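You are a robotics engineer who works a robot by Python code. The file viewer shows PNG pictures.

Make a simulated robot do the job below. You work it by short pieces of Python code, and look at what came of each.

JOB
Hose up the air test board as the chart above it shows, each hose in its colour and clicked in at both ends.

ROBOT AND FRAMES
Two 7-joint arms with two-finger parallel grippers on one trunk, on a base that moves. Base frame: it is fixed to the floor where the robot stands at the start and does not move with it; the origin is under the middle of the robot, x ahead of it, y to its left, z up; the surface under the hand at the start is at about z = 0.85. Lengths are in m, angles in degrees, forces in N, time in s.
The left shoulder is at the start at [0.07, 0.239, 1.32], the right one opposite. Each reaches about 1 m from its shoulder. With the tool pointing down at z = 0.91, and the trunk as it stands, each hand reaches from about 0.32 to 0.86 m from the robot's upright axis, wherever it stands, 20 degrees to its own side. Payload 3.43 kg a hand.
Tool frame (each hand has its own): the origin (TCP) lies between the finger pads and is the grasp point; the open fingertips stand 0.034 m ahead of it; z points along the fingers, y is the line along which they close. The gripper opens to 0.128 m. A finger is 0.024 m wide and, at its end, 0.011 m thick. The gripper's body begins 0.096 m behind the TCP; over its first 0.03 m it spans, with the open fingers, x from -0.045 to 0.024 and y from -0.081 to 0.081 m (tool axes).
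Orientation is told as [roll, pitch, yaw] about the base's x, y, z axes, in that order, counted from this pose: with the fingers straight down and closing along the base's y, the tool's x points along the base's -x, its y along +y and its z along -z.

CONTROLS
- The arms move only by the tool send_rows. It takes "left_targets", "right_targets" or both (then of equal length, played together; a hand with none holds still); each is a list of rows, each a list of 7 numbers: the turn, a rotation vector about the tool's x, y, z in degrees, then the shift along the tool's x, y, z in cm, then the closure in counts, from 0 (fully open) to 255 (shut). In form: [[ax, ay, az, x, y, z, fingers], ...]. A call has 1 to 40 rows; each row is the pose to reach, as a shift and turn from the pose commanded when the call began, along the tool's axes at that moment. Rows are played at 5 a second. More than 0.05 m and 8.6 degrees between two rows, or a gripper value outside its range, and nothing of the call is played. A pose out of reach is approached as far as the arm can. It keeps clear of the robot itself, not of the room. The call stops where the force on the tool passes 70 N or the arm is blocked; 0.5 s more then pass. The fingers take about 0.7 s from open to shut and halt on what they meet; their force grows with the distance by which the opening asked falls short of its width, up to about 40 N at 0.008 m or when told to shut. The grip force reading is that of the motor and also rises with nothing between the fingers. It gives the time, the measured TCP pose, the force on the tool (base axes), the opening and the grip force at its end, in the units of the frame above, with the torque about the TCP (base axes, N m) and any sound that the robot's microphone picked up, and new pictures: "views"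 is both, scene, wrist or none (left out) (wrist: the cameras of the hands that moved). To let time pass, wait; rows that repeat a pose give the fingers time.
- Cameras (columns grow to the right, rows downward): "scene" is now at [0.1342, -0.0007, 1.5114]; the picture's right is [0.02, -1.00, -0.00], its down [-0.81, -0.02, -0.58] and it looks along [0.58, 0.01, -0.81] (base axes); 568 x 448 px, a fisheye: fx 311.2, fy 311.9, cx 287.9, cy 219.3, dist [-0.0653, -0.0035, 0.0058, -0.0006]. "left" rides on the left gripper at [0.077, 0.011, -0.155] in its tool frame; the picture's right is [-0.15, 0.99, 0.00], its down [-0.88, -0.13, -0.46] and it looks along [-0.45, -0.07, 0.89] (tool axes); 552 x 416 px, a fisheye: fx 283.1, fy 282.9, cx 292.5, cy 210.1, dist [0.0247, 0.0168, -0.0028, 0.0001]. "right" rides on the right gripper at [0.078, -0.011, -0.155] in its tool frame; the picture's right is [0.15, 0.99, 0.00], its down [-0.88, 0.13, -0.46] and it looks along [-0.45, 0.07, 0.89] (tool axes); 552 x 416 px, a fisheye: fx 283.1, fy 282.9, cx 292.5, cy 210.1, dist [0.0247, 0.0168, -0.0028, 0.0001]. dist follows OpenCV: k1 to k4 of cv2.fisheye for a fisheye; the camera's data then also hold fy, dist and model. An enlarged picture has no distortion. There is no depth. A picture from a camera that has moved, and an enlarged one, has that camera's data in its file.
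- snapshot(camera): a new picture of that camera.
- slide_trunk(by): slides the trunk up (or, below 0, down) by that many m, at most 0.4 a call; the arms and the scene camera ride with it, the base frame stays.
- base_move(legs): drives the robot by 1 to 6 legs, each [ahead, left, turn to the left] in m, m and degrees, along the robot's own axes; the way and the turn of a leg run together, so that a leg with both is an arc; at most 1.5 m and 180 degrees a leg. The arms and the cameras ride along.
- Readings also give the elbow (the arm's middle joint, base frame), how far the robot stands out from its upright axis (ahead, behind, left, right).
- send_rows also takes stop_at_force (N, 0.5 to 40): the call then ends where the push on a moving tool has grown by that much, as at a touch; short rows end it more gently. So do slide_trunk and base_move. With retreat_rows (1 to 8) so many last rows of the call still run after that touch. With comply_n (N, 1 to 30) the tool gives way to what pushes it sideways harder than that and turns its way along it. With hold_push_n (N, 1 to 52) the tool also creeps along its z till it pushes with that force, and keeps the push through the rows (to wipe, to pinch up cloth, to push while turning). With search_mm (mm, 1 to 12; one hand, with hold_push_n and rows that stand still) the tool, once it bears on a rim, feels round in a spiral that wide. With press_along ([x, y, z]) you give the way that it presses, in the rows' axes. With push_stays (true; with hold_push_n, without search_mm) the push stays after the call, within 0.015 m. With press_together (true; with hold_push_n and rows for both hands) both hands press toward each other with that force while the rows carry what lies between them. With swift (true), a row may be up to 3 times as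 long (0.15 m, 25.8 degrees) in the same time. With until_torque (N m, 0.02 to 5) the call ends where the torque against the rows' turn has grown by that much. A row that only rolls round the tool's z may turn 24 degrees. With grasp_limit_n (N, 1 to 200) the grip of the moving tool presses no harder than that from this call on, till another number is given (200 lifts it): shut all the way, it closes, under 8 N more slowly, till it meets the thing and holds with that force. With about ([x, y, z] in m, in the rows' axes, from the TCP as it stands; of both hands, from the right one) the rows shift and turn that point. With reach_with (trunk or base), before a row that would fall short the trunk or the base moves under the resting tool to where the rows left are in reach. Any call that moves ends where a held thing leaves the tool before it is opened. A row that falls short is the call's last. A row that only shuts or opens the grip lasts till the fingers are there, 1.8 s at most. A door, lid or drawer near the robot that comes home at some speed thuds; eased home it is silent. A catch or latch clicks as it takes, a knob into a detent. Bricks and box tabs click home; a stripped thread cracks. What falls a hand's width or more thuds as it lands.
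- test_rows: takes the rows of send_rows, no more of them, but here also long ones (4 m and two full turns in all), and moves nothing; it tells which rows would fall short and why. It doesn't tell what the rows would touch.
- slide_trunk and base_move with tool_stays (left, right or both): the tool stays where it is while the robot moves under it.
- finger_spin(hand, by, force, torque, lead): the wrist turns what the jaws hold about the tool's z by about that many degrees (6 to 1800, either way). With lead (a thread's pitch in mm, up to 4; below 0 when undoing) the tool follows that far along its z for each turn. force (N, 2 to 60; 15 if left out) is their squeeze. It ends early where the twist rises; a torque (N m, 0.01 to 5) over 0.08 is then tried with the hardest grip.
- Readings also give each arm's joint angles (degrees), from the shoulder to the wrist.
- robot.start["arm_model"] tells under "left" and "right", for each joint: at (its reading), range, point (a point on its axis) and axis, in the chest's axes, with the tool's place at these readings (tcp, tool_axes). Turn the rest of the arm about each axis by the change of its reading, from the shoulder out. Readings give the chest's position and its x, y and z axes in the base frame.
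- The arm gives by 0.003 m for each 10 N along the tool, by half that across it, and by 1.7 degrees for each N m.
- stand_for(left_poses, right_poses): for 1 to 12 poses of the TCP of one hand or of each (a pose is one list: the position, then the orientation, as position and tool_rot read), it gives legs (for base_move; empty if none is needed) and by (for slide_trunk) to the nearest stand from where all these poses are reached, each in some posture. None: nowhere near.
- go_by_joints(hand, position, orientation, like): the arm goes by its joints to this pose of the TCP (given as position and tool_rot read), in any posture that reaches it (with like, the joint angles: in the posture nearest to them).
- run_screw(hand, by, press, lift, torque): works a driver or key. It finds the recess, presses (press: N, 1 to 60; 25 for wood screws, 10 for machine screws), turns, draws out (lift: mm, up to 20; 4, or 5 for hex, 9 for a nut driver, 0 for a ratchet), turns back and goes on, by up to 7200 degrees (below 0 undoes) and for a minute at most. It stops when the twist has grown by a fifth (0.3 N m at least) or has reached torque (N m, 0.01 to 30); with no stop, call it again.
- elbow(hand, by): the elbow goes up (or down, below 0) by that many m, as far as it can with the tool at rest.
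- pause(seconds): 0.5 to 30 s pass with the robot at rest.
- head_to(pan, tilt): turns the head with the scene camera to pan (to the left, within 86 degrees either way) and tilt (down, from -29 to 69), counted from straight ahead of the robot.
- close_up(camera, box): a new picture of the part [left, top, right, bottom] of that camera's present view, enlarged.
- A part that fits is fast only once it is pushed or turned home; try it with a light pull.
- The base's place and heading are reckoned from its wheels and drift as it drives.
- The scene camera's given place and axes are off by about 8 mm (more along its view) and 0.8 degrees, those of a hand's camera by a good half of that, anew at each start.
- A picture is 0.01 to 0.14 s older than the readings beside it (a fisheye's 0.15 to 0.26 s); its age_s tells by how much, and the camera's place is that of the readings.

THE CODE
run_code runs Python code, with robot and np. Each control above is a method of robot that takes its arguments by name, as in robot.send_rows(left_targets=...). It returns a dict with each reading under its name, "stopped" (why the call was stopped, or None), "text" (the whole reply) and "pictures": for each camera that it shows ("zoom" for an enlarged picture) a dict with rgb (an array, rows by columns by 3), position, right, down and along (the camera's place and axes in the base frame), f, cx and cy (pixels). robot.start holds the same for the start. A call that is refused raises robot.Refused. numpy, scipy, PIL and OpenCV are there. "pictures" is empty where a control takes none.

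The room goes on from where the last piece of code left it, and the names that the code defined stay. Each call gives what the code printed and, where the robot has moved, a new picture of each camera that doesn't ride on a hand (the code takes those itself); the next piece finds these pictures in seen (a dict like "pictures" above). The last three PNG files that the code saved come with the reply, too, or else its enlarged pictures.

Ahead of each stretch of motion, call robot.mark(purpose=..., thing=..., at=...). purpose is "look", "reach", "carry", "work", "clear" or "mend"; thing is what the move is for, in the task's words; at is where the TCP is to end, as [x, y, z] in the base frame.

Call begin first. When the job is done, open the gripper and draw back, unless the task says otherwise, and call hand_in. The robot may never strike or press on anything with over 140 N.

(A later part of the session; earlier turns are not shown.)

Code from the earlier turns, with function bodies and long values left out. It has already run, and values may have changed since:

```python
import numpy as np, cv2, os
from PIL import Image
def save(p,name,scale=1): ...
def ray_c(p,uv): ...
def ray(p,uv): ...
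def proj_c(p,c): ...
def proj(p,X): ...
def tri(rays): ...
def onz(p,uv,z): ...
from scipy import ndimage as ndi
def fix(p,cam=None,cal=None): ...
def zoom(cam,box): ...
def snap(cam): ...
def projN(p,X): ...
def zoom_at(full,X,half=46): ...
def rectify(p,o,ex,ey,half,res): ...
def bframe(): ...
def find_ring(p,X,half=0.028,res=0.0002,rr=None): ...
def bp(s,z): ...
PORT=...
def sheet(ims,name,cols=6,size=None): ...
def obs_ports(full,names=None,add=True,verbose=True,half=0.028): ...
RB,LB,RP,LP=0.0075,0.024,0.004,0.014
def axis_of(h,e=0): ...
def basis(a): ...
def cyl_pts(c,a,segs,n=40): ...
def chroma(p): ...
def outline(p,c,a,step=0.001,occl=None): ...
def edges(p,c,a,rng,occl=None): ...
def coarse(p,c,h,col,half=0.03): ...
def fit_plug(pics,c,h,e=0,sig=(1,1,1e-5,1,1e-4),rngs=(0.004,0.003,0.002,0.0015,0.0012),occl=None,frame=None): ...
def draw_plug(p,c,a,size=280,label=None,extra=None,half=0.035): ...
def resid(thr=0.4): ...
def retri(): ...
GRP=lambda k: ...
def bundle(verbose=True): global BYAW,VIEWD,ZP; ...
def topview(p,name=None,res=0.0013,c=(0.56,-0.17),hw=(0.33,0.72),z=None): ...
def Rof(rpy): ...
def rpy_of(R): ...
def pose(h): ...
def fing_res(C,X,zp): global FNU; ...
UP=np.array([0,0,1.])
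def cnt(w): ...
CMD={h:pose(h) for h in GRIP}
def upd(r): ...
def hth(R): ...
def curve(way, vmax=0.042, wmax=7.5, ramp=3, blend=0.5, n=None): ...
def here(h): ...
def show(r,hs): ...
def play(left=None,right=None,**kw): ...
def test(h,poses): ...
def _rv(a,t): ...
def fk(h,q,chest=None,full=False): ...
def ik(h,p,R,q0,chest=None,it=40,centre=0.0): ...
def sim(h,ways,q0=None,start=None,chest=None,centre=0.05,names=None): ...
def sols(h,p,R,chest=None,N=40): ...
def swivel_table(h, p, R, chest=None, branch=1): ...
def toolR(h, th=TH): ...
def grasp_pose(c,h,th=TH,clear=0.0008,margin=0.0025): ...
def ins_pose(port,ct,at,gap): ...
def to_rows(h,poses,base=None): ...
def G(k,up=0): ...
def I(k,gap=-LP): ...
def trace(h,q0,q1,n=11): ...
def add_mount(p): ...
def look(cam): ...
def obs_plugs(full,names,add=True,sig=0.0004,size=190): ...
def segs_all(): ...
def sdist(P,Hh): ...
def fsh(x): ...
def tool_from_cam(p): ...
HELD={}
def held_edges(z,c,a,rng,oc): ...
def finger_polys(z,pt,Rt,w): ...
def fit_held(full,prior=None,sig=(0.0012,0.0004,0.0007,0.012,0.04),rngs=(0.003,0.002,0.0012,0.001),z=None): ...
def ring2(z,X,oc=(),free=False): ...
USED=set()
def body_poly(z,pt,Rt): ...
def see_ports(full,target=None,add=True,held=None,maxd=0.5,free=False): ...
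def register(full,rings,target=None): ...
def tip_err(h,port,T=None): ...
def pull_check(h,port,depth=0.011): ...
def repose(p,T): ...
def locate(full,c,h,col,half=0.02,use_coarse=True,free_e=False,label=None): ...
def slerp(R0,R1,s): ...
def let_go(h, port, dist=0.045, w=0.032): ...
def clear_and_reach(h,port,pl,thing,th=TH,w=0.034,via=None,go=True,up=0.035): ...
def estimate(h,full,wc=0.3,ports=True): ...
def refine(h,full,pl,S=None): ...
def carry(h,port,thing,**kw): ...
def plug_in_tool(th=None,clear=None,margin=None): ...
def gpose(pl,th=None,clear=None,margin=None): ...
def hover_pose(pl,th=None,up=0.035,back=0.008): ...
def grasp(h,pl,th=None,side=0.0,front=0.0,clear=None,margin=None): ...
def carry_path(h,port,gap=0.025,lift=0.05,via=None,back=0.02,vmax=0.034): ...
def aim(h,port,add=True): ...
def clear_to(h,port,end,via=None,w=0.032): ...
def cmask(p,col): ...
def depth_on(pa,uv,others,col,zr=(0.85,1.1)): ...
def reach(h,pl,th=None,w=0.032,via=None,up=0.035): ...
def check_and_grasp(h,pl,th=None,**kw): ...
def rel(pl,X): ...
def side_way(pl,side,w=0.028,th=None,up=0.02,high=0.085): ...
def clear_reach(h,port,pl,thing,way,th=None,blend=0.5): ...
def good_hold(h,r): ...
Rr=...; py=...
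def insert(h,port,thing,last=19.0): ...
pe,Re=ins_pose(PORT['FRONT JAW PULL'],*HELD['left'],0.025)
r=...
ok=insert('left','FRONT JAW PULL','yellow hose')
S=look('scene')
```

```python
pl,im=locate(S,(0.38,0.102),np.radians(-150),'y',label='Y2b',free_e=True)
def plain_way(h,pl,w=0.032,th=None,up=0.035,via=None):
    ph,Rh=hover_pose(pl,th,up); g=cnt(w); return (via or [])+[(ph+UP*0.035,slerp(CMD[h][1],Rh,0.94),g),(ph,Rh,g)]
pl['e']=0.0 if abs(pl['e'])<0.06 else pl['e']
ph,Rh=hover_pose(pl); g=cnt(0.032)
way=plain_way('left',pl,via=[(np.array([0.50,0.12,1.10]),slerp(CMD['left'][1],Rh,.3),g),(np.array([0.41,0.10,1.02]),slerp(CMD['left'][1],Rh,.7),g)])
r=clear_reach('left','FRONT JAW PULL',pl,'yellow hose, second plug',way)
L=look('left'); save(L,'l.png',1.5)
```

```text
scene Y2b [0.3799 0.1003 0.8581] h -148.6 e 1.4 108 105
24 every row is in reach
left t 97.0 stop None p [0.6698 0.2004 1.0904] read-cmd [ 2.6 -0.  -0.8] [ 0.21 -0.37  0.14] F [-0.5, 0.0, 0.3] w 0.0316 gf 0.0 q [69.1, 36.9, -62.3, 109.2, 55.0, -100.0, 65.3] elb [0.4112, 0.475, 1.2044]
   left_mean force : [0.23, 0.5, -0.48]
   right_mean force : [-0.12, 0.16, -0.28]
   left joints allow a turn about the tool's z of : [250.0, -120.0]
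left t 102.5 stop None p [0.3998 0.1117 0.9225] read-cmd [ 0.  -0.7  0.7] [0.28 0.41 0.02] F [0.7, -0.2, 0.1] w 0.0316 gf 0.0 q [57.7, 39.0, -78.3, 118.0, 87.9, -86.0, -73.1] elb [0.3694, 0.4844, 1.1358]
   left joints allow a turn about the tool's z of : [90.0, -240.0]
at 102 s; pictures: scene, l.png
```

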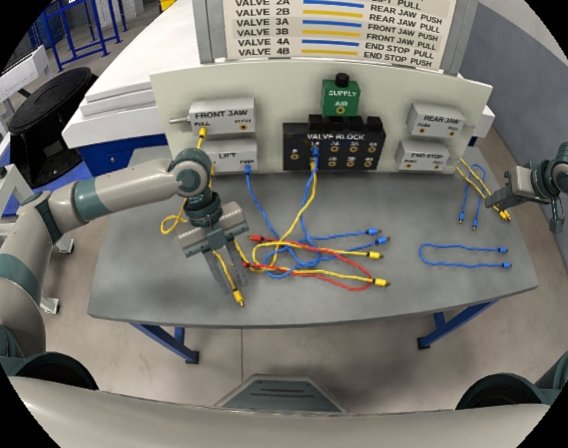

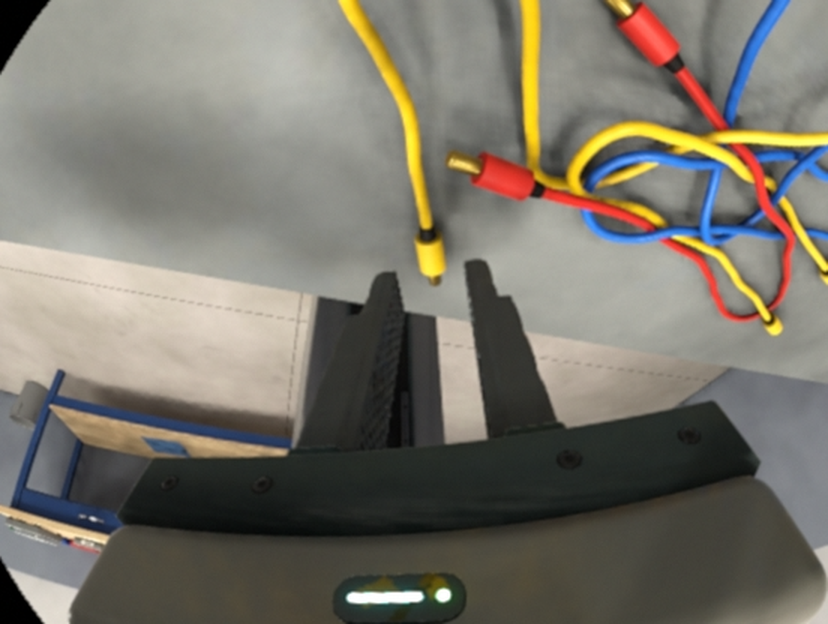

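```python
r=check_and_grasp('left',pl); os.replace('a.png','b.png')
if good_hold('left',r):
    pe,Re=ins_pose(PORT['3B'],*HELD['left'],0.025); R0_=CMD['left'][1]
    r=carry('left','3B','yellow hose',lift=0.07,via=[(np.array([0.42,0.02,1.04]),slerp(R0_,Re,.3),255),(np.array([0.52,-0.12,1.05]),slerp(R0_,Re,.62),255)],back=0.025)
    if r and not r['stopped']: L,o=aim('left','3B')
```

```text
cam-cmd [ 0.8 -1.7 -0.9] read-cmd [ 0.  -0.7  0.7]
left  [0.3822 0.1009 0.8581] h -150.6 e -0.0 82 81
  hand vs scene: along -2.3 left 0.6 dh -2.0
left t 104.2 stop None p [0.3939 0.109  0.8862] read-cmd [-0.6  0.9 -0.6] [-0.11 -0.18  0.3 ] F [-0.2, 0.1, 0.4] w 0.0134 gf 40.4 q [54.7, 38.4, -80.0, 116.4, 83.9, -83.8, -75.3] elb [0.3617, 0.4803, 1.1163]
   left_mean force : [0.24, -0.07, -0.22]
   right_mean force : [-0.32, 0.01, 0.01]
   left joints allow a turn about the tool's z of : [90.0, -250.0]
held: along/left/up [0.3 0.  0.2] tip [0.3 0.1 0.8] dh 0.1 de 1.2 edges [(26, 26), (28, 27), (33, 30)]
26 every row is in reach
left t 109.9 stop None p [ 0.666  -0.1674  0.9612] read-cmd [0.6 1.9 1.9] [-0.16 -0.36 -0.08] F [-1.1, -0.1, -0.6] w 0.0134 gf 39.6 q [62.8, -8.8, -72.8, 72.5, 33.6, -94.4, 75.3] elb [0.4477, 0.1448, 1.1358]
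   left joints allow a turn about the tool's z of : [270.0, -110.0]
held: along/left/up [-0.5 -0.   0. ] tip [-0.5 -0.1  1.1] dh -0.1 de 2.5 edges [(26, 26), (29, 28), (33, 30)]
   P right -1.3 up -0.4 n 144 
   END STOP PUSH right -1.3 up -1.3 n 112 
   2B right -1.4 up -0.7 n 135 
   3B right -1.5 up -0.7 n 72 
  view shift [-1.2  0.3 -0.3] [-0.03 -0.11 -0.07] res {'P': 0.04, 'END STOP PUSH': 0.06, '2B': 0.04, '3B': 0.08}
  true-cmd [0.6 1.2 1.2] [-0.14 -0.35 -0.11]
  tip in -24.7 right -0.9 up 2.6; axis right 0.2 up 2.8
at 112 s; pictures: scene, b.png, a.png
```

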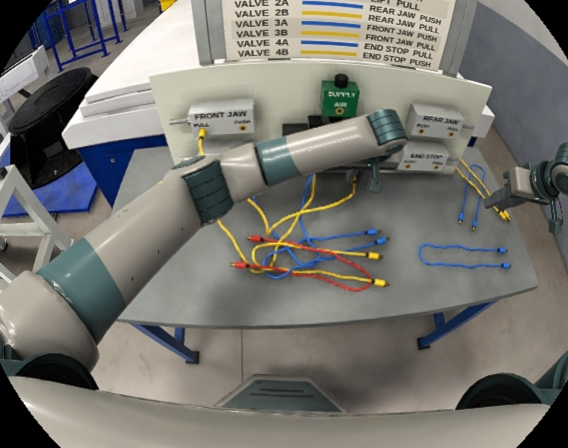

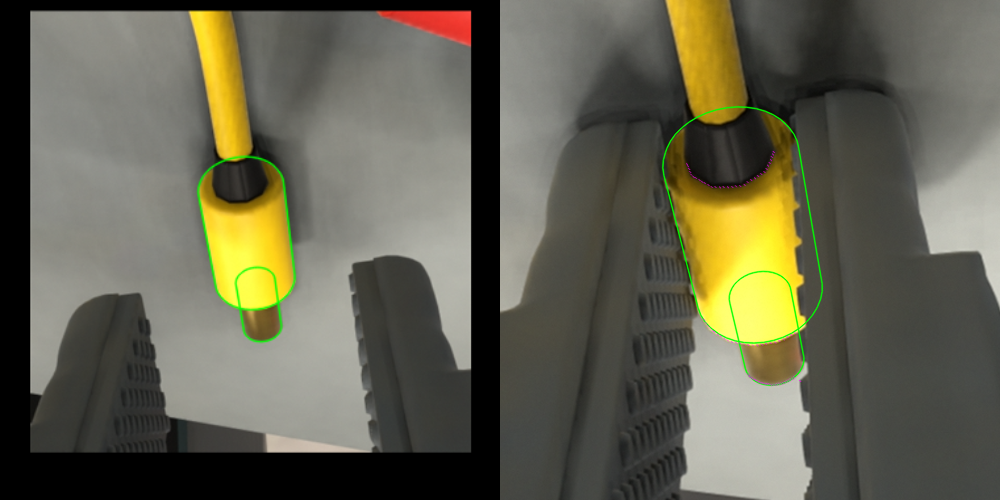

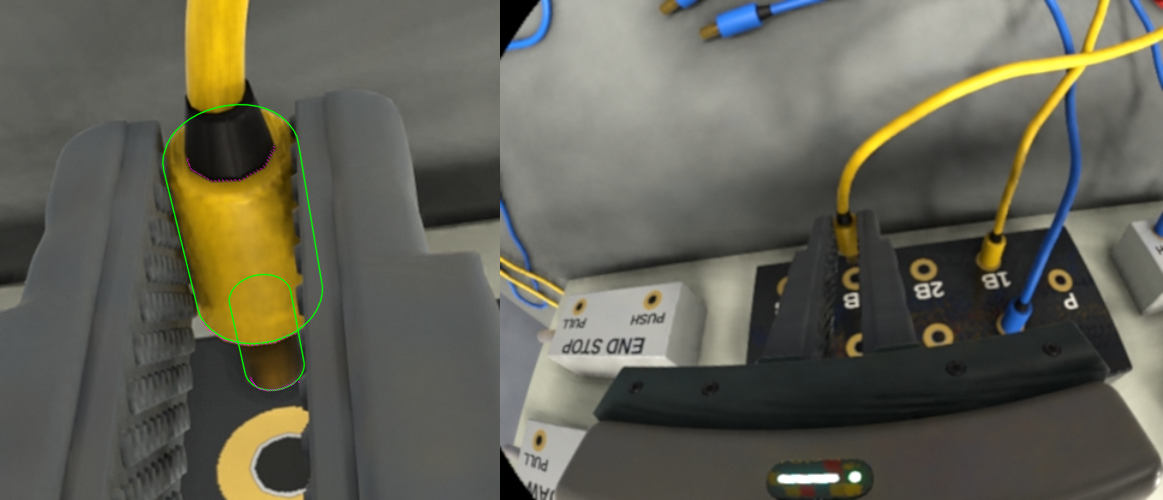

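```python
ok=insert('left','3B','yellow hose'); print(ok)
S=look('scene'); Rr=look('right'); topview(S,'a.png'); save(zoom('scene',[330,205,420,295]),'b.png',1.5); save(zoom('right',[420,10,552,230]),'c.png',1.6)
```

```text
left t 115.1 stop None p [ 0.7058 -0.1658  0.9606] read-cmd [-5.2 -0.1  0.8] [0.51 0.7  0.42] F [-11.7, 4.2, 2.5] w 0.0134 gf 40.0 q [65.6, -12.1, -69.8, 58.6, 36.9, -89.9, 67.7] elb [0.4515, 0.1177, 1.1558]
   left joints allow a turn about the tool's z of : [250.0, -120.0]
   heard : snap
  tip in 13.5 right -0.9 up 0.3; axis right -0.4 up -0.7
left t 116.0 stop None p [ 0.7048 -0.1648  0.9602] read-cmd [2.6 1.6 0.4] [ 0.21 -0.32  0.37] F [4.8, 1.1, 1.6] w 0.0134 gf 39.9 q [65.1, -11.4, -70.1, 61.1, 35.9, -90.3, 68.9] elb [0.4481, 0.1263, 1.1533]
   left_mean force : [3.0, 1.21, 1.52]
   right_mean force : [0.11, -0.28, 0.28]
   left joints allow a turn about the tool's z of : [250.0, -120.0]
pull 3.1 N, now 4.9; tip in 13.1 right -1.7 up 0.6; axis right -0.4 up 0.3
True
at 116 s; pictures: scene, a.png, b.png, c.png
```

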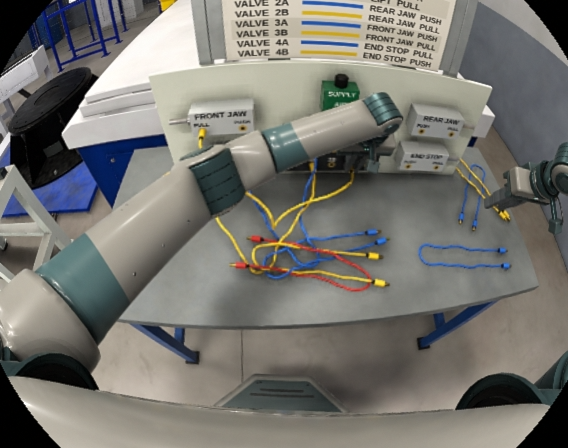

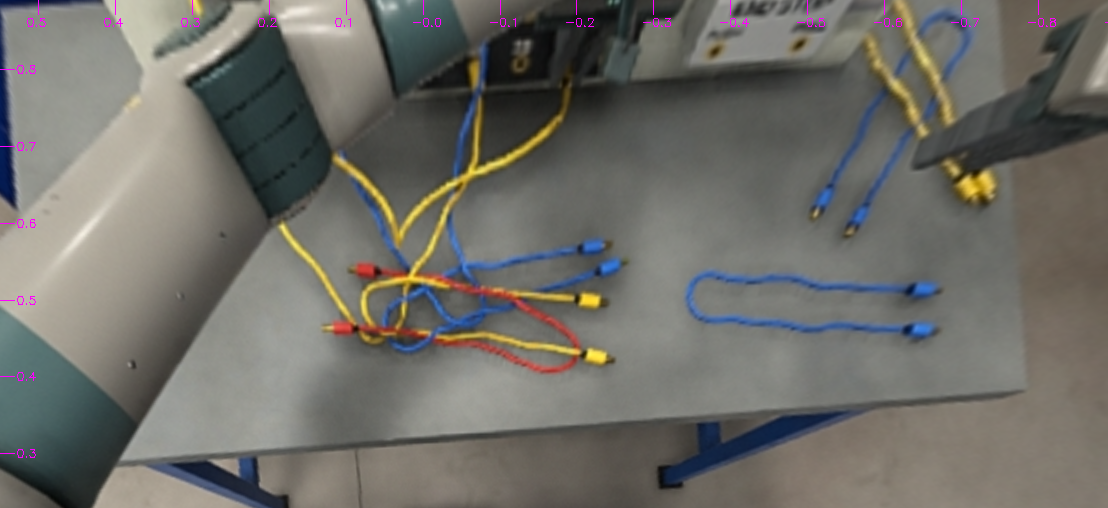

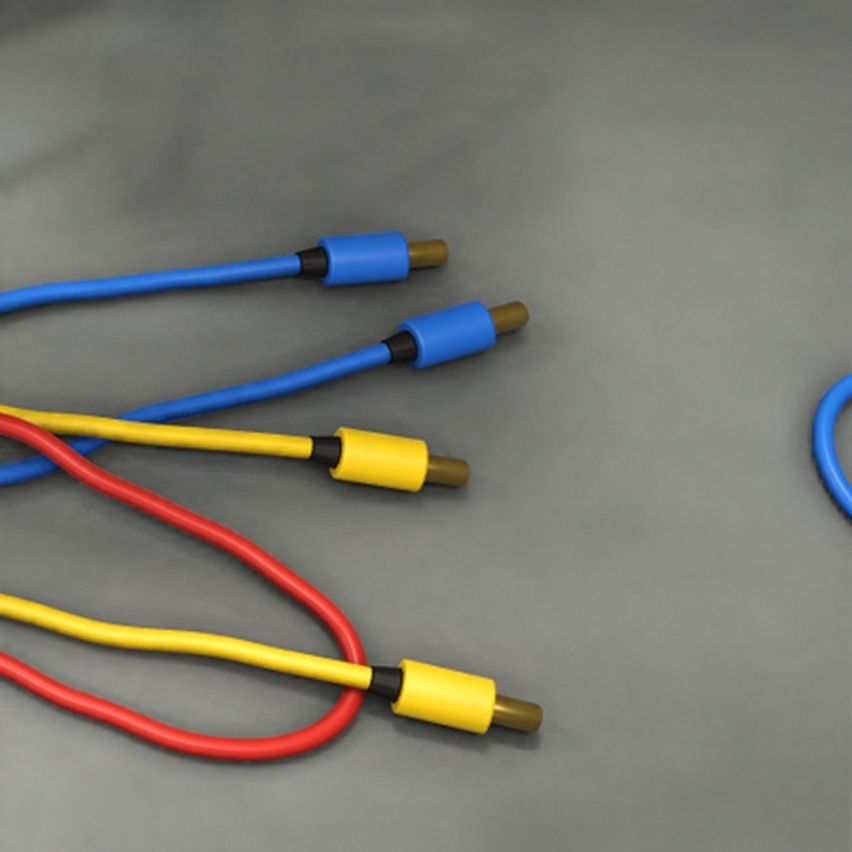

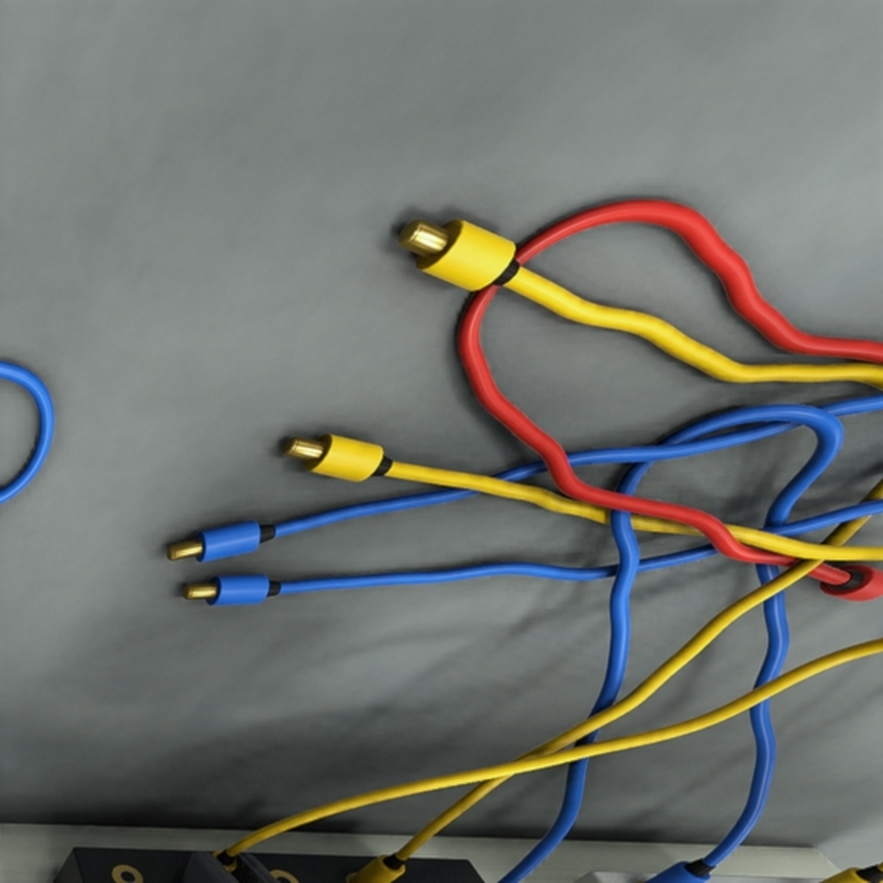

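```python
pl,im=locate(S,(0.57,-0.222),np.radians(-84),'b',label='B2a',use_coarse=False,free_e=True); pl2,im2=locate(S,(0.544,-0.243),np.radians(-72),'b',label='B2b',use_coarse=False)
print([rel(pl,pl2['c']+pl2['a']*s) for s in(-.035,-.02,-.012,0)])
pl['e']=0.0
r=clear_reach('left','3B',pl,'blue hose from the pile, first plug',plain_way('left',pl,w=0.025))
r=check_and_grasp('left',pl,side=0.001)
```

```text
scene B2a [ 0.5648 -0.219   0.8581] h -82.1 e -0.1 105 105
scene B2b [ 0.5388 -0.2405  0.8581] h -70.3 e -0.0 104 102
[array([-17., -36.,  -0.]), array([ -2., -33.,  -0.]), array([  6., -31.,  -0.]), array([ 18., -29.,  -0.])]
16 every row is in reach
left t 118.3 stop None p [ 0.705  -0.1646  0.9616] read-cmd [2.8 1.8 1.8] [0.35 0.29 0.15] F [0.6, -0.6, -0.1] w 0.0325 gf 0.1 q [65.3, -11.6, -69.9, 60.5, 36.3, -90.4, 68.3] elb [0.4488, 0.1225, 1.1597]
   left_mean force : [0.66, 0.05, -0.25]
   right_mean force : [-0.13, 0.1, -0.07]
   left joints allow a turn about the tool's z of : [250.0, -120.0]
left t 122.2 stop None p [ 0.5601 -0.1953  0.9237] read-cmd [-1.5  0.7  1.9] [0.17 0.21 0.04] F [0.5, -0.2, 0.4] w 0.0253 gf 0.1 q [60.6, 2.8, -77.8, 86.3, 61.3, -72.4, -3.8] elb [0.4482, 0.2294, 1.1151]
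   left joints allow a turn about the tool's z of : [180.0, -200.0]
  cam-cmd [-1.  -0.6  1.7] read-cmd [-1.5  0.7  1.9]
   4B right -0.3 up 0.3 n 140 
  view shift [-0.1  0.3  0.1] [-0.02 -0.01  0.02] res {'4B': 0.01}
left  [ 0.5652 -0.2199  0.8581] h -82.2 e 0.0 84 83
  hand vs scene: along 0.9 left 0.2 dh -0.0
left t 124.0 stop None p [ 0.5644 -0.2022  0.8859] read-cmd [ 0.4  2.1 -0.9] [0.16 0.3  0.32] F [0.0, -0.7, -0.5] w 0.0135 gf 39.7 q [58.8, 1.5, -79.9, 81.4, 60.5, -68.5, -6.2] elb [0.441, 0.2177, 1.1013]
   left_mean force : [0.26, -0.32, 0.26]
   right_mean force : [0.13, -0.08, 0.07]
   left joints allow a turn about the tool's z of : [170.0, -190.0]
held: along/left/up [0.2 0.1 0.2] tip [0.2 0.2 1. ] dh 0.3 de 1.6 edges [(26, 26), (28, 27), (33, 31)]
at 124 s; pictures: scene, a.png
```

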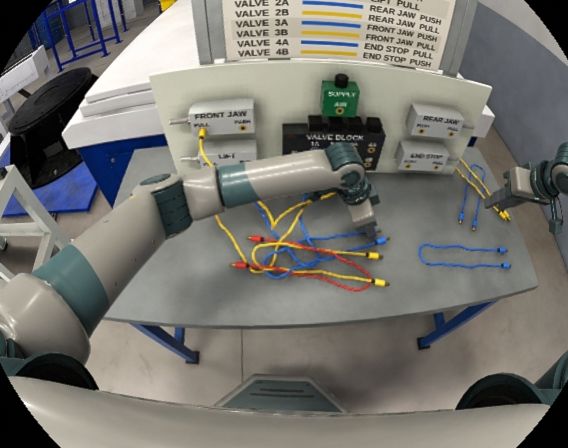

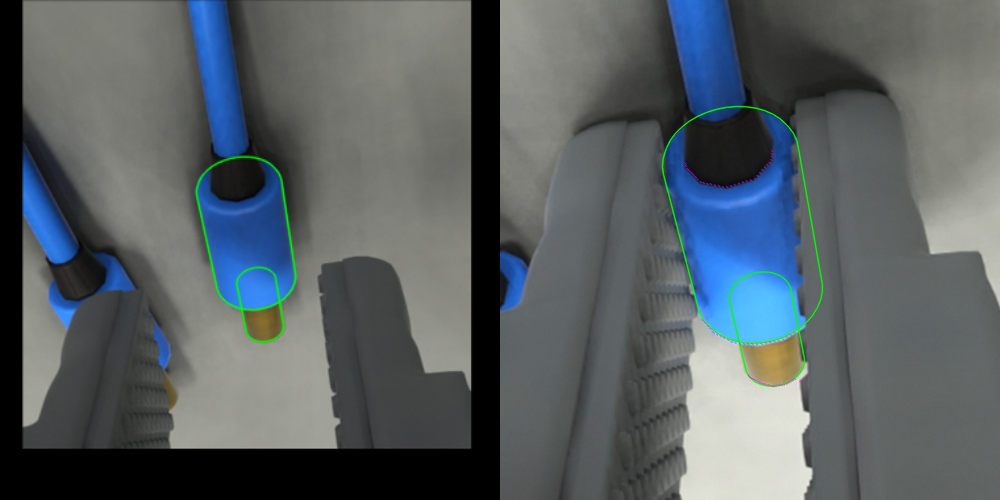

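```python
r=carry('left','3A','blue hose',lift=0.07)
if r and not r['stopped']: L,o=aim('left','3A')
```

```text
17 every row is in reach
left t 127.9 stop None p [ 0.6647 -0.1671  1.0129] read-cmd [-0.9  2.1 -0.6] [ 0.25  0.4  -0.03] F [-1.3, 1.9, -1.3] w 0.0135 gf 39.6 q [65.8, -9.7, -68.7, 74.0, 35.8, -100.0, 73.5] elb [0.4562, 0.1362, 1.1571]
   left joints allow a turn about the tool's z of : [260.0, -110.0]
held: along/left/up [-0.1 -0.1  0.1] tip [-0.1 -0.2  0.1] dh -0.2 de 0.0 edges [(26, 26), (28, 25), (33, 29)]
   P right -1.1 up 0.3 n 142 
   END STOP PUSH right -2.6 up 0.5 n 107 
   2A right -1.5 up 0.3 n 137 
   2B right -1.4 up 0.4 n 142 
   3A right -1.6 up 0.2 n 62 
   4B right -1.9 up 0.6 n 93 
  view shift [-1.3 -0.  -0.7] [ 0.01 -0.08  0.01] res {'P': 0.05, 'END STOP PUSH': 0.06, '2A': 0.08, '2B': 0.05, '3A': 0.03, '4B': 0.09}
  true-cmd [ 0.   0.2 -1.2] [ 0.17  0.43 -0.09]
  tip in -25.3 right -0.1 up -1.5; axis right 0.3 up -0.4
at 128 s; pictures: scene, a.png
```

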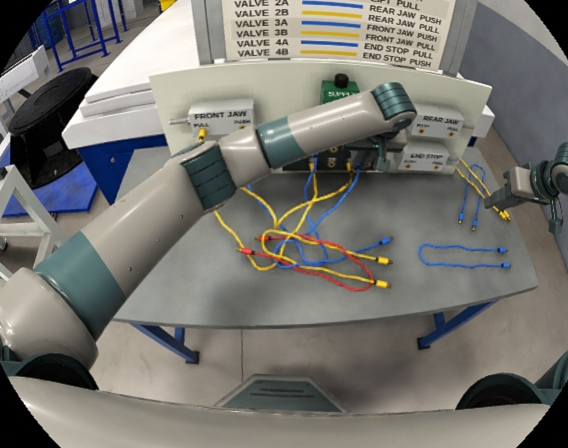

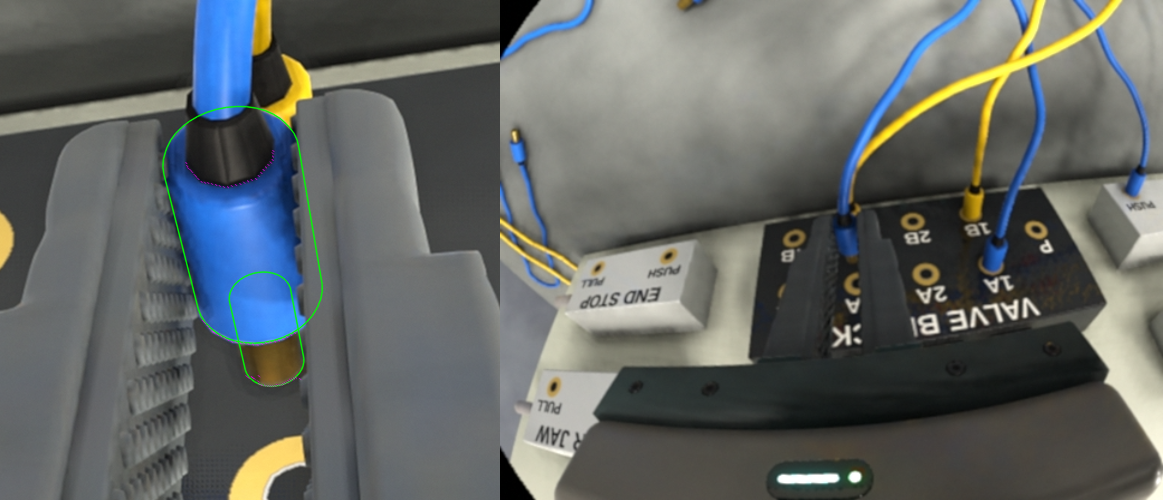

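```python
ok=insert('left','3A','blue hose'); print(ok)
S=look('scene'); Rr=look('right'); topview(S,'a.png'); save(zoom('scene',[225,180,405,310]),'b.png',1.9); save(zoom('right',[420,10,552,230]),'c.png',1.6)
```

```text
left t 131.0 stop None p [ 0.7053 -0.1659  1.0141] read-cmd [-4.3 -0.1  0.7] [-0.13  0.46  0.1 ] F [-12.0, 2.5, -2.0] w 0.0135 gf 40.4 q [67.8, -11.1, -67.1, 64.7, 36.2, -95.1, 68.5] elb [0.4574, 0.1278, 1.1732]
   left joints allow a turn about the tool's z of : [250.0, -120.0]
   heard : snap
  tip in 14.5 right -0.3 up 0.3; axis right -0.1 up -0.5
left t 132.0 stop None p [ 0.7048 -0.1658  1.0136] read-cmd [4.  0.7 0.2] [-0.25 -0.35  0.02] F [4.4, -0.4, -1.7] w 0.0135 gf 40.1 q [67.4, -10.6, -67.4, 66.7, 35.2, -95.5, 69.5] elb [0.4597, 0.1331, 1.1696]
   left_mean force : [2.81, -0.54, -1.99]
   right_mean force : [0.14, 0.05, 0.32]
   left joints allow a turn about the tool's z of : [260.0, -120.0]
pull 2.8 N, now 4.4; tip in 14.4 right -0.3 up 0.4; axis right -0.0 up 0.3
True
at 132 s; pictures: scene, a.png, b.png, c.png
```

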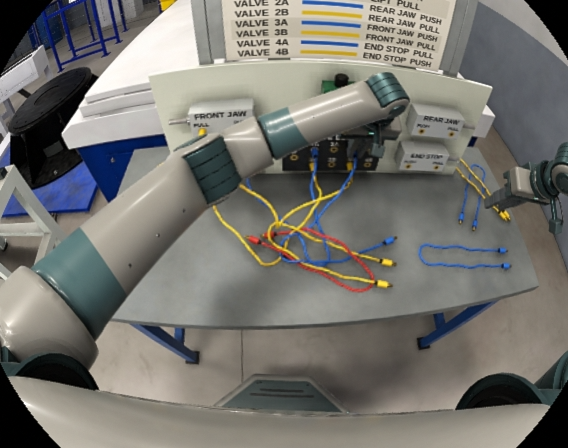

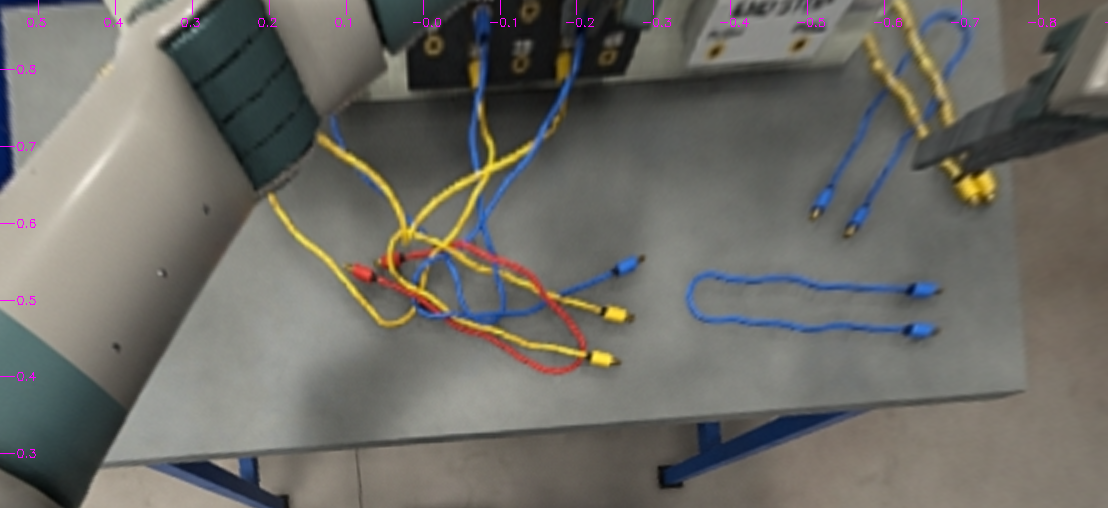

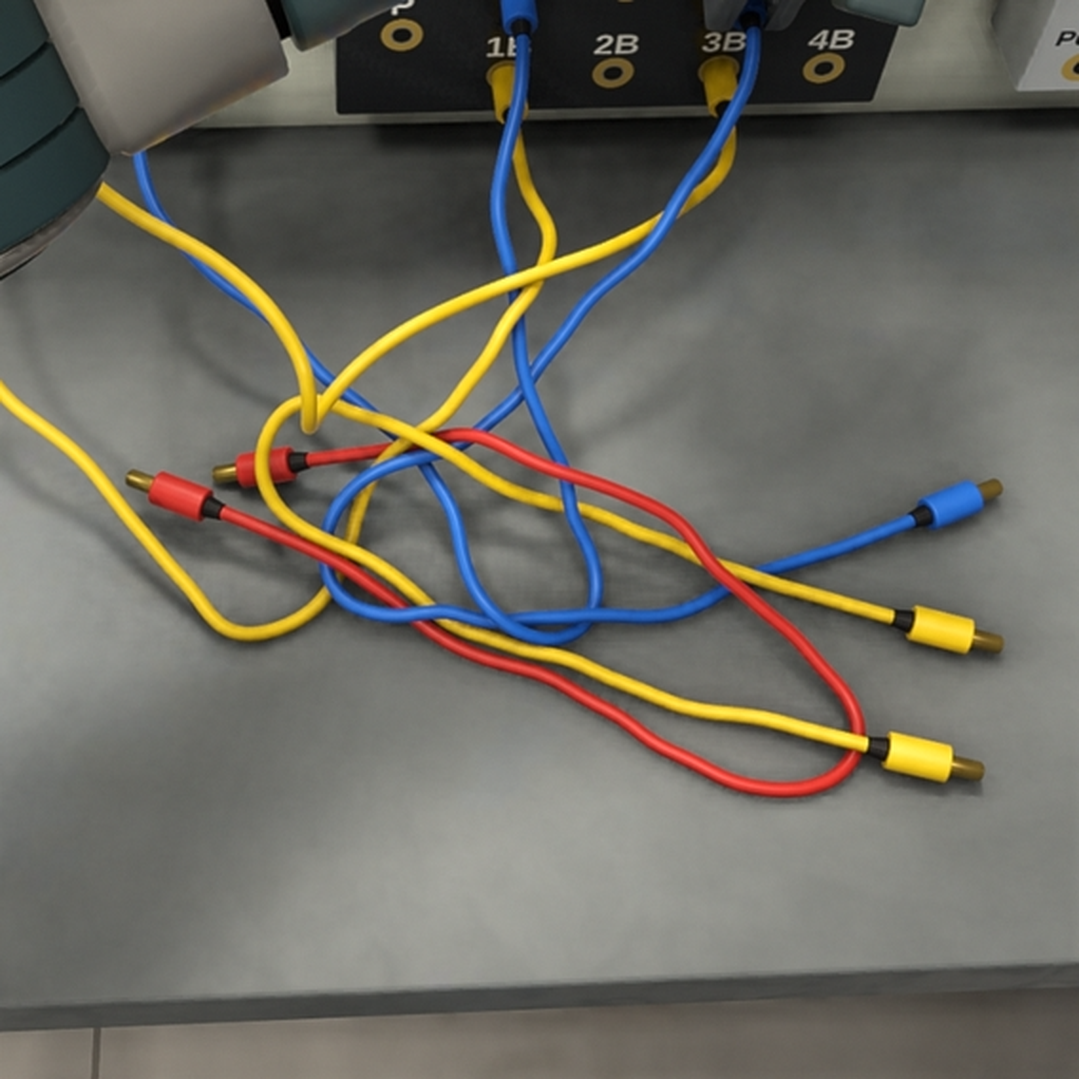

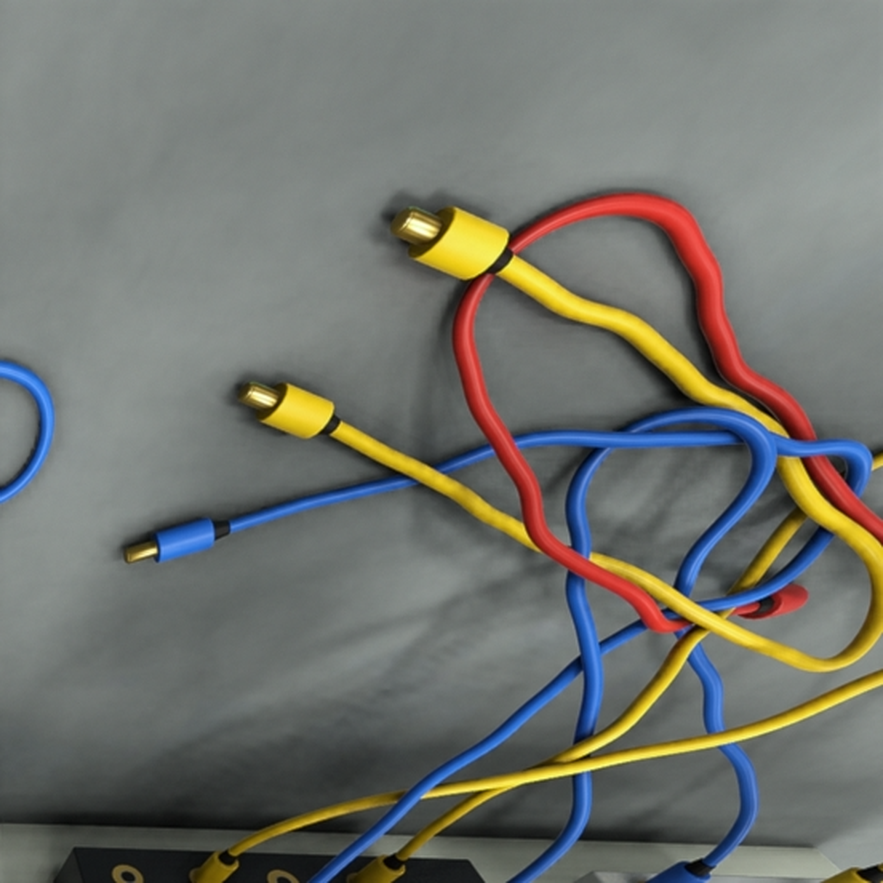

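```python
zs=zoom('scene',[320,225,400,305]); zr=zoom('right',[470,35,552,160])
from scipy.spatial import cKDTree
def skel(p,col,thr=70):
    m=(cmask(p,col)>thr).astype(np.uint8); dt=cv2.distanceTransform(m,cv2.DIST_L2,5); dt=ndi.gaussian_filter(dt,1)
    return dt
def stereo(pa,pb,col,step=14,zr=(0.85,1.0)):
    da=skel(pa,col); db=skel(pb,col); pts=np.argwhere((da>2)&(da>=ndi.maximum_filter(da,5)*0.93)); pts=pts[np.argsort(-da[tuple(pts.T)])]; keep=[]
    for q in pts:
        if all(np.hypot(*(q-k))>step for k in keep): keep.append(q)
    out=[]
    for v,u in keep:
        o,d=ray(pa,(u,v)); zz=np.arange(zr[0],zr[1],0.0005); X=o+d*((zz-o[2])/d[2])[:,None]; U=projN(pb,X); s=ndi.map_coordinates(db,[U[:,1],U[:,0]],order=1)
        pk=[i for i in range(1,len(s)-1) if s[i]>2 and s[i]>=s[max(0,i-8):i+9].max()]
        out.append(((u,v),[X[i] for i in pk]))
    return out
res=stereo(zs,zr,'r',step=24,zr=(0.85,0.91))
for uv,Xs in sorted(res,key=lambda t:t[0][1]): print(uv,[np.round(x,4).tolist() for x in Xs[:2]])
save(zs,'a.png',1.5)
```

```text
(np.int64(0), np.int64(70)) [[0.5261, -0.0795, 0.9005]]
(np.int64(24), np.int64(79)) [[0.5235, -0.0883, 0.899]]
(np.int64(47), np.int64(86)) [[0.5212, -0.0966, 0.8985]]
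(np.int64(83), np.int64(99)) [[0.5174, -0.1098, 0.8965]]
(np.int64(118), np.int64(114)) [[0.5131, -0.1226, 0.894]]
(np.int64(144), np.int64(128)) [[0.5084, -0.132, 0.8925]]
(np.int64(164), np.int64(146)) [[0.5026, -0.1392, 0.89]]
(np.int64(183), np.int64(172)) [[0.4944, -0.1461, 0.886]]
(np.int64(199), np.int64(190)) [[0.4892, -0.152, 0.8825]]
(np.int64(232), np.int64(218)) [[0.481, -0.1641, 0.8775]]
(np.int64(251), np.int64(235)) [[0.4759, -0.1711, 0.8745]]
(np.int64(286), np.int64(265)) [[0.467, -0.1837, 0.8695]]
(np.int64(302), np.int64(283)) [[0.4613, -0.1894, 0.867]]
(np.int64(320), np.int64(303)) [[0.4549, -0.1956, 0.8645]]
(np.int64(0), np.int64(310)) [[0.4525, -0.0819, 0.8545]]
(np.int64(337), np.int64(322)) [[0.4488, -0.2015, 0.862]]
(np.int64(30), np.int64(325)) [[0.4468, -0.0925, 0.855]]
(np.int64(53), np.int64(339)) [[0.4418, -0.1007, 0.8545]]
(np.int64(75), np.int64(350)) [[0.4376, -0.1083, 0.855]]
(np.int64(356), np.int64(357)) [[0.437, -0.2075, 0.859]]
(np.int64(112), np.int64(376)) [[0.4282, -0.1209, 0.855]]
(np.int64(133), np.int64(390)) [[0.4234, -0.1281, 0.8545]]
(np.int64(158), np.int64(402)) [[0.4194, -0.1368, 0.854]]
(np.int64(344), np.int64(414)) [[0.4157, -0.2008, 0.858], [0.4046, -0.1931, 0.884]]
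(np.int64(197), np.int64(422)) [[0.4125, -0.1499, 0.854]]
(np.int64(324), np.int64(429)) [[0.407, -0.1911, 0.865]]
(np.int64(229), np.int64(434)) [[0.4089, -0.1609, 0.853]]
(np.int64(286), np.int64(439)) [[0.408, -0.1809, 0.8525]]
(np.int64(261), np.int64(439)) [[0.4083, -0.1725, 0.851]]
at 132 s; pictures: a.png
```

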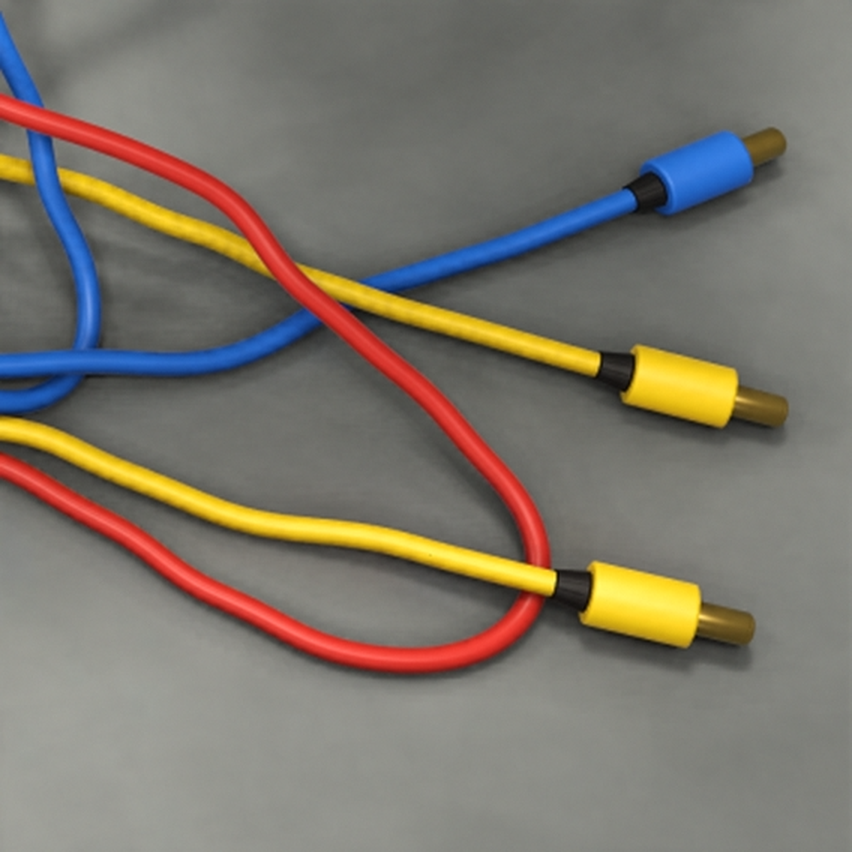

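```python
gh=np.array([0.464,-0.1866,0.868]); hh=np.radians(44.5); Rg=toolR(hh,6); pg=gh-Rg[:,2]*0.025; g=cnt(0.018)
first,w1=let_go('left','3A')
wayA=[first[-1],w1,(pg+UP*0.08,slerp(w1[1],Rg,.92),g),(pg+UP*0.035,Rg,g)]
P1=(pg+[-.05,-.085,.10],toolR(np.radians(30),4),255)
P2=(np.array([0.38,-0.27,1.12]),toolR(np.radians(0),8),255)
P3=(np.array([0.36,-0.15,1.22]),toolR(np.radians(-45),18),255)
P4=(np.array([0.37,0.12,1.16]),toolR(np.radians(-90),18),255)
P5=(np.array([0.41,0.32,0.97]),toolR(np.radians(-112),8),255)
P6=(np.array([0.42,0.40,0.895]),toolR(np.radians(-115),4),255)
W=wayA[1:]+[(pg,Rg,g),P1,P2,P3,P4,P5,P6]
print(test('left',W)); sim('left',W,centre=0.05)
```

```text
left hand would fall short: row 8, 9 (row 8: joint 4 at its end (1 is at the shoulder); short by 0.048 m and 7.0 degrees; another posture of the arm reaches the last pose; with reach_with the robot looks for a place from which the rows are in reach)
0 [  71.  -10.  -69.   72.   41. -100.   74.] err 0.000 0.0 elbow [0.47 0.13 1.19]
1 [  60.  -12.  -76.   91.   54. -113.  133.] err 0.000 0.0 elbow [0.43 0.12 1.12]
2 [  59.  -11.  -81.   88.   54. -106.  136.] err 0.000 0.0 elbow [0.43 0.13 1.11]
3 [  58.  -10.  -84.   85.   53. -102.  135.] err 0.000 0.0 elbow [0.42 0.13 1.1 ]
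4 [  69.  -21.  -84.   83.   65. -103.  130.] err 0.000 0.0 elbow [0.43 0.05 1.18]
5 [ 91. -22. -85.  93.  84. -98. 114.] err 0.000 0.0 elbow [0.46 0.05 1.32]
6 [109.  -1. -82. 123.  92. -83.  81.] err 0.000 0.0 elbow [0.47 0.2  1.46]
7 [ 96.  47. -82. 144. 100. -76.   8.] err 0.002 0.2 elbow [0.38 0.53 1.36]
8 [ 72.  70. -90. 131.  80. -76. -51.] err 0.000 0.0 elbow [0.24 0.63 1.26]
9 [ 62.  74. -90. 121.  73. -70. -65.] err 0.000 0.0 elbow [0.2  0.64 1.25]
at 132 s; pictures: scene
```

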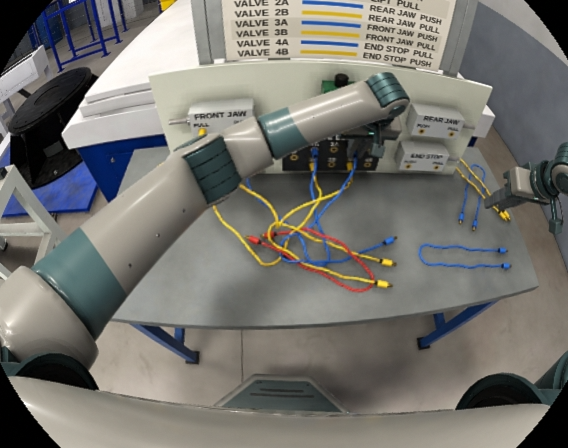

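```python
path=curve(wayA,vmax=0.04,ramp=2.5,blend=0.6); print(test('left',first+path))
robot.mark(purpose='clear',thing='plug in 3A',at=w1[0].tolist()); play(left=first[:1]); USED.add('3A')
robot.mark(purpose='reach',thing='red hose, to draw it out of the pile',at=pg.tolist()); r=play(left=path)
L=look('left'); estimate('left',L,ports=False); z=zoom_at(L,gh,60); S=look('scene'); Rr=look('right'); zr=zoom_at(Rr,gh,46)
res=stereo(z,zr,'r',step=24,zr=(0.855,0.885))
X=np.array([Xs[0] for uv,Xs in res if Xs]); X=X[np.linalg.norm(X-gh,axis=1)<0.03]; print([rel(dict(c=gh,h=hh),x).tolist() for x in X])
im=z['rgb'].copy()
for o in finger_polys(z,pg,Rg,0.018): cv2.polylines(im,[np.int32(o)],True,(255,0,255),1)
cv2.circle(im,tuple(np.int32(proj(z,gh)).tolist()),4,(0,255,0),-1); Image.fromarray(im).save('a.png')
```

```text
every row is in reach
left t 133.3 stop None p [ 0.7051 -0.1662  1.0136] read-cmd [4.3 0.3 0.2] [-0.16 -0.35 -0.14] F [0.2, -0.1, -0.6] w 0.0324 gf 0.0 q [67.5, -10.8, -67.4, 66.0, 35.3, -95.2, 69.1] elb [0.4578, 0.1302, 1.1721]
   left_mean force : [-0.37, 0.12, -0.64]
   right_mean force : [0.15, 0.22, 0.3]
   left joints allow a turn about the tool's z of : [260.0, -110.0]
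left t 136.0 stop None p [ 0.462  -0.189   0.9254] read-cmd [-0.1 -0.6 -2.5] [-0.14 -0.56  0.15] F [-0.2, 0.3, 0.0] w 0.0175 gf 0.0 q [66.2, -9.6, -89.0, 88.7, 61.9, -98.9, 141.4] elb [0.4519, 0.1356, 1.1486]
   left joints allow a turn about the tool's z of : [320.0, -40.0]
  cam-cmd [-1.8 -0.5 -2.3] read-cmd [-0.1 -0.6 -2.5]
[[-26.0, 1.0, -12.0], [-21.0, 0.0, -12.0], [-10.0, 0.0, -10.0], [-14.0, 0.0, -11.0], [-5.0, 0.0, -8.0], [1.0, 0.0, -7.0], [17.0, 3.0, 1.0], [6.0, 1.0, -6.0], [11.0, 1.0, -5.0]]
at 136 s; pictures: scene, a.png
```

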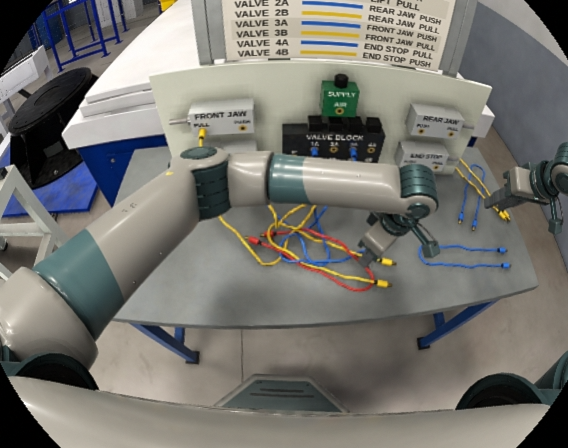

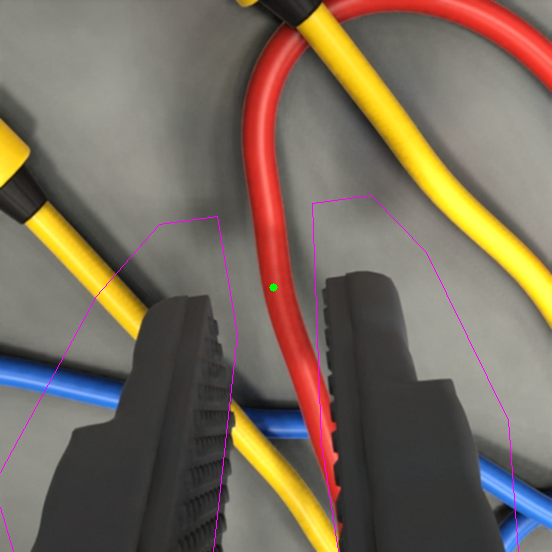

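```python
pg2=pg-UP*0.005+basis(axis_of(hh))[0]*0.0005
path=curve([here('left'),(pg2,Rg,g)],vmax=0.016,ramp=1.5)+[(pg2,Rg,g),(pg2,Rg,255)]
r=play(left=path,grasp_limit_n=22)
if 0.002<r['left_width']<0.008:
    P1=(pg2+[-.04,-.085,.085],toolR(np.radians(34),4),255)
    robot.mark(purpose='work',thing='draw the red hose out of the pile',at=P1[0].tolist())
    r=play(left=curve([here('left'),(pg2+[-.003,-.006,.025],Rg,255),P1],vmax=0.012,ramp=1.5),stop_at_force=8)
S=look('scene'); L=look('left'); save(zoom('scene',[225,180,405,310]),'b.png',1.6); save(L,'l.png',1.3)
```

```text
left t 138.9 stop None p [ 0.4632 -0.1866  0.8893] read-cmd [1.4 1.5 1.4] [-0.07  0.21  0.11] F [1.0, 0.9, -0.4] w 0.0054 gf 20.5 q [63.9, -9.4, -91.5, 85.7, 60.2, -95.3, 139.8] elb [0.4416, 0.1377, 1.1322]
   left_mean force : [-0.04, 0.03, 0.02]
   right_mean force : [-0.07, 0.06, -0.11]
   left joints allow a turn about the tool's z of : [320.0, -50.0]
left t 144.6 stop None p [ 0.4236 -0.2713  0.9732] read-cmd [1.8 1.8 0.3] [-0.03  0.22  0.21] F [0.9, 0.9, -0.6] w 0.0054 gf 20.2 q [69.4, -20.6, -86.9, 81.4, 66.3, -99.5, 133.8] elb [0.4364, 0.0595, 1.1813]
   left joints allow a turn about the tool's z of : [310.0, -40.0]
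at 145 s; pictures: scene, b.png, l.png
```

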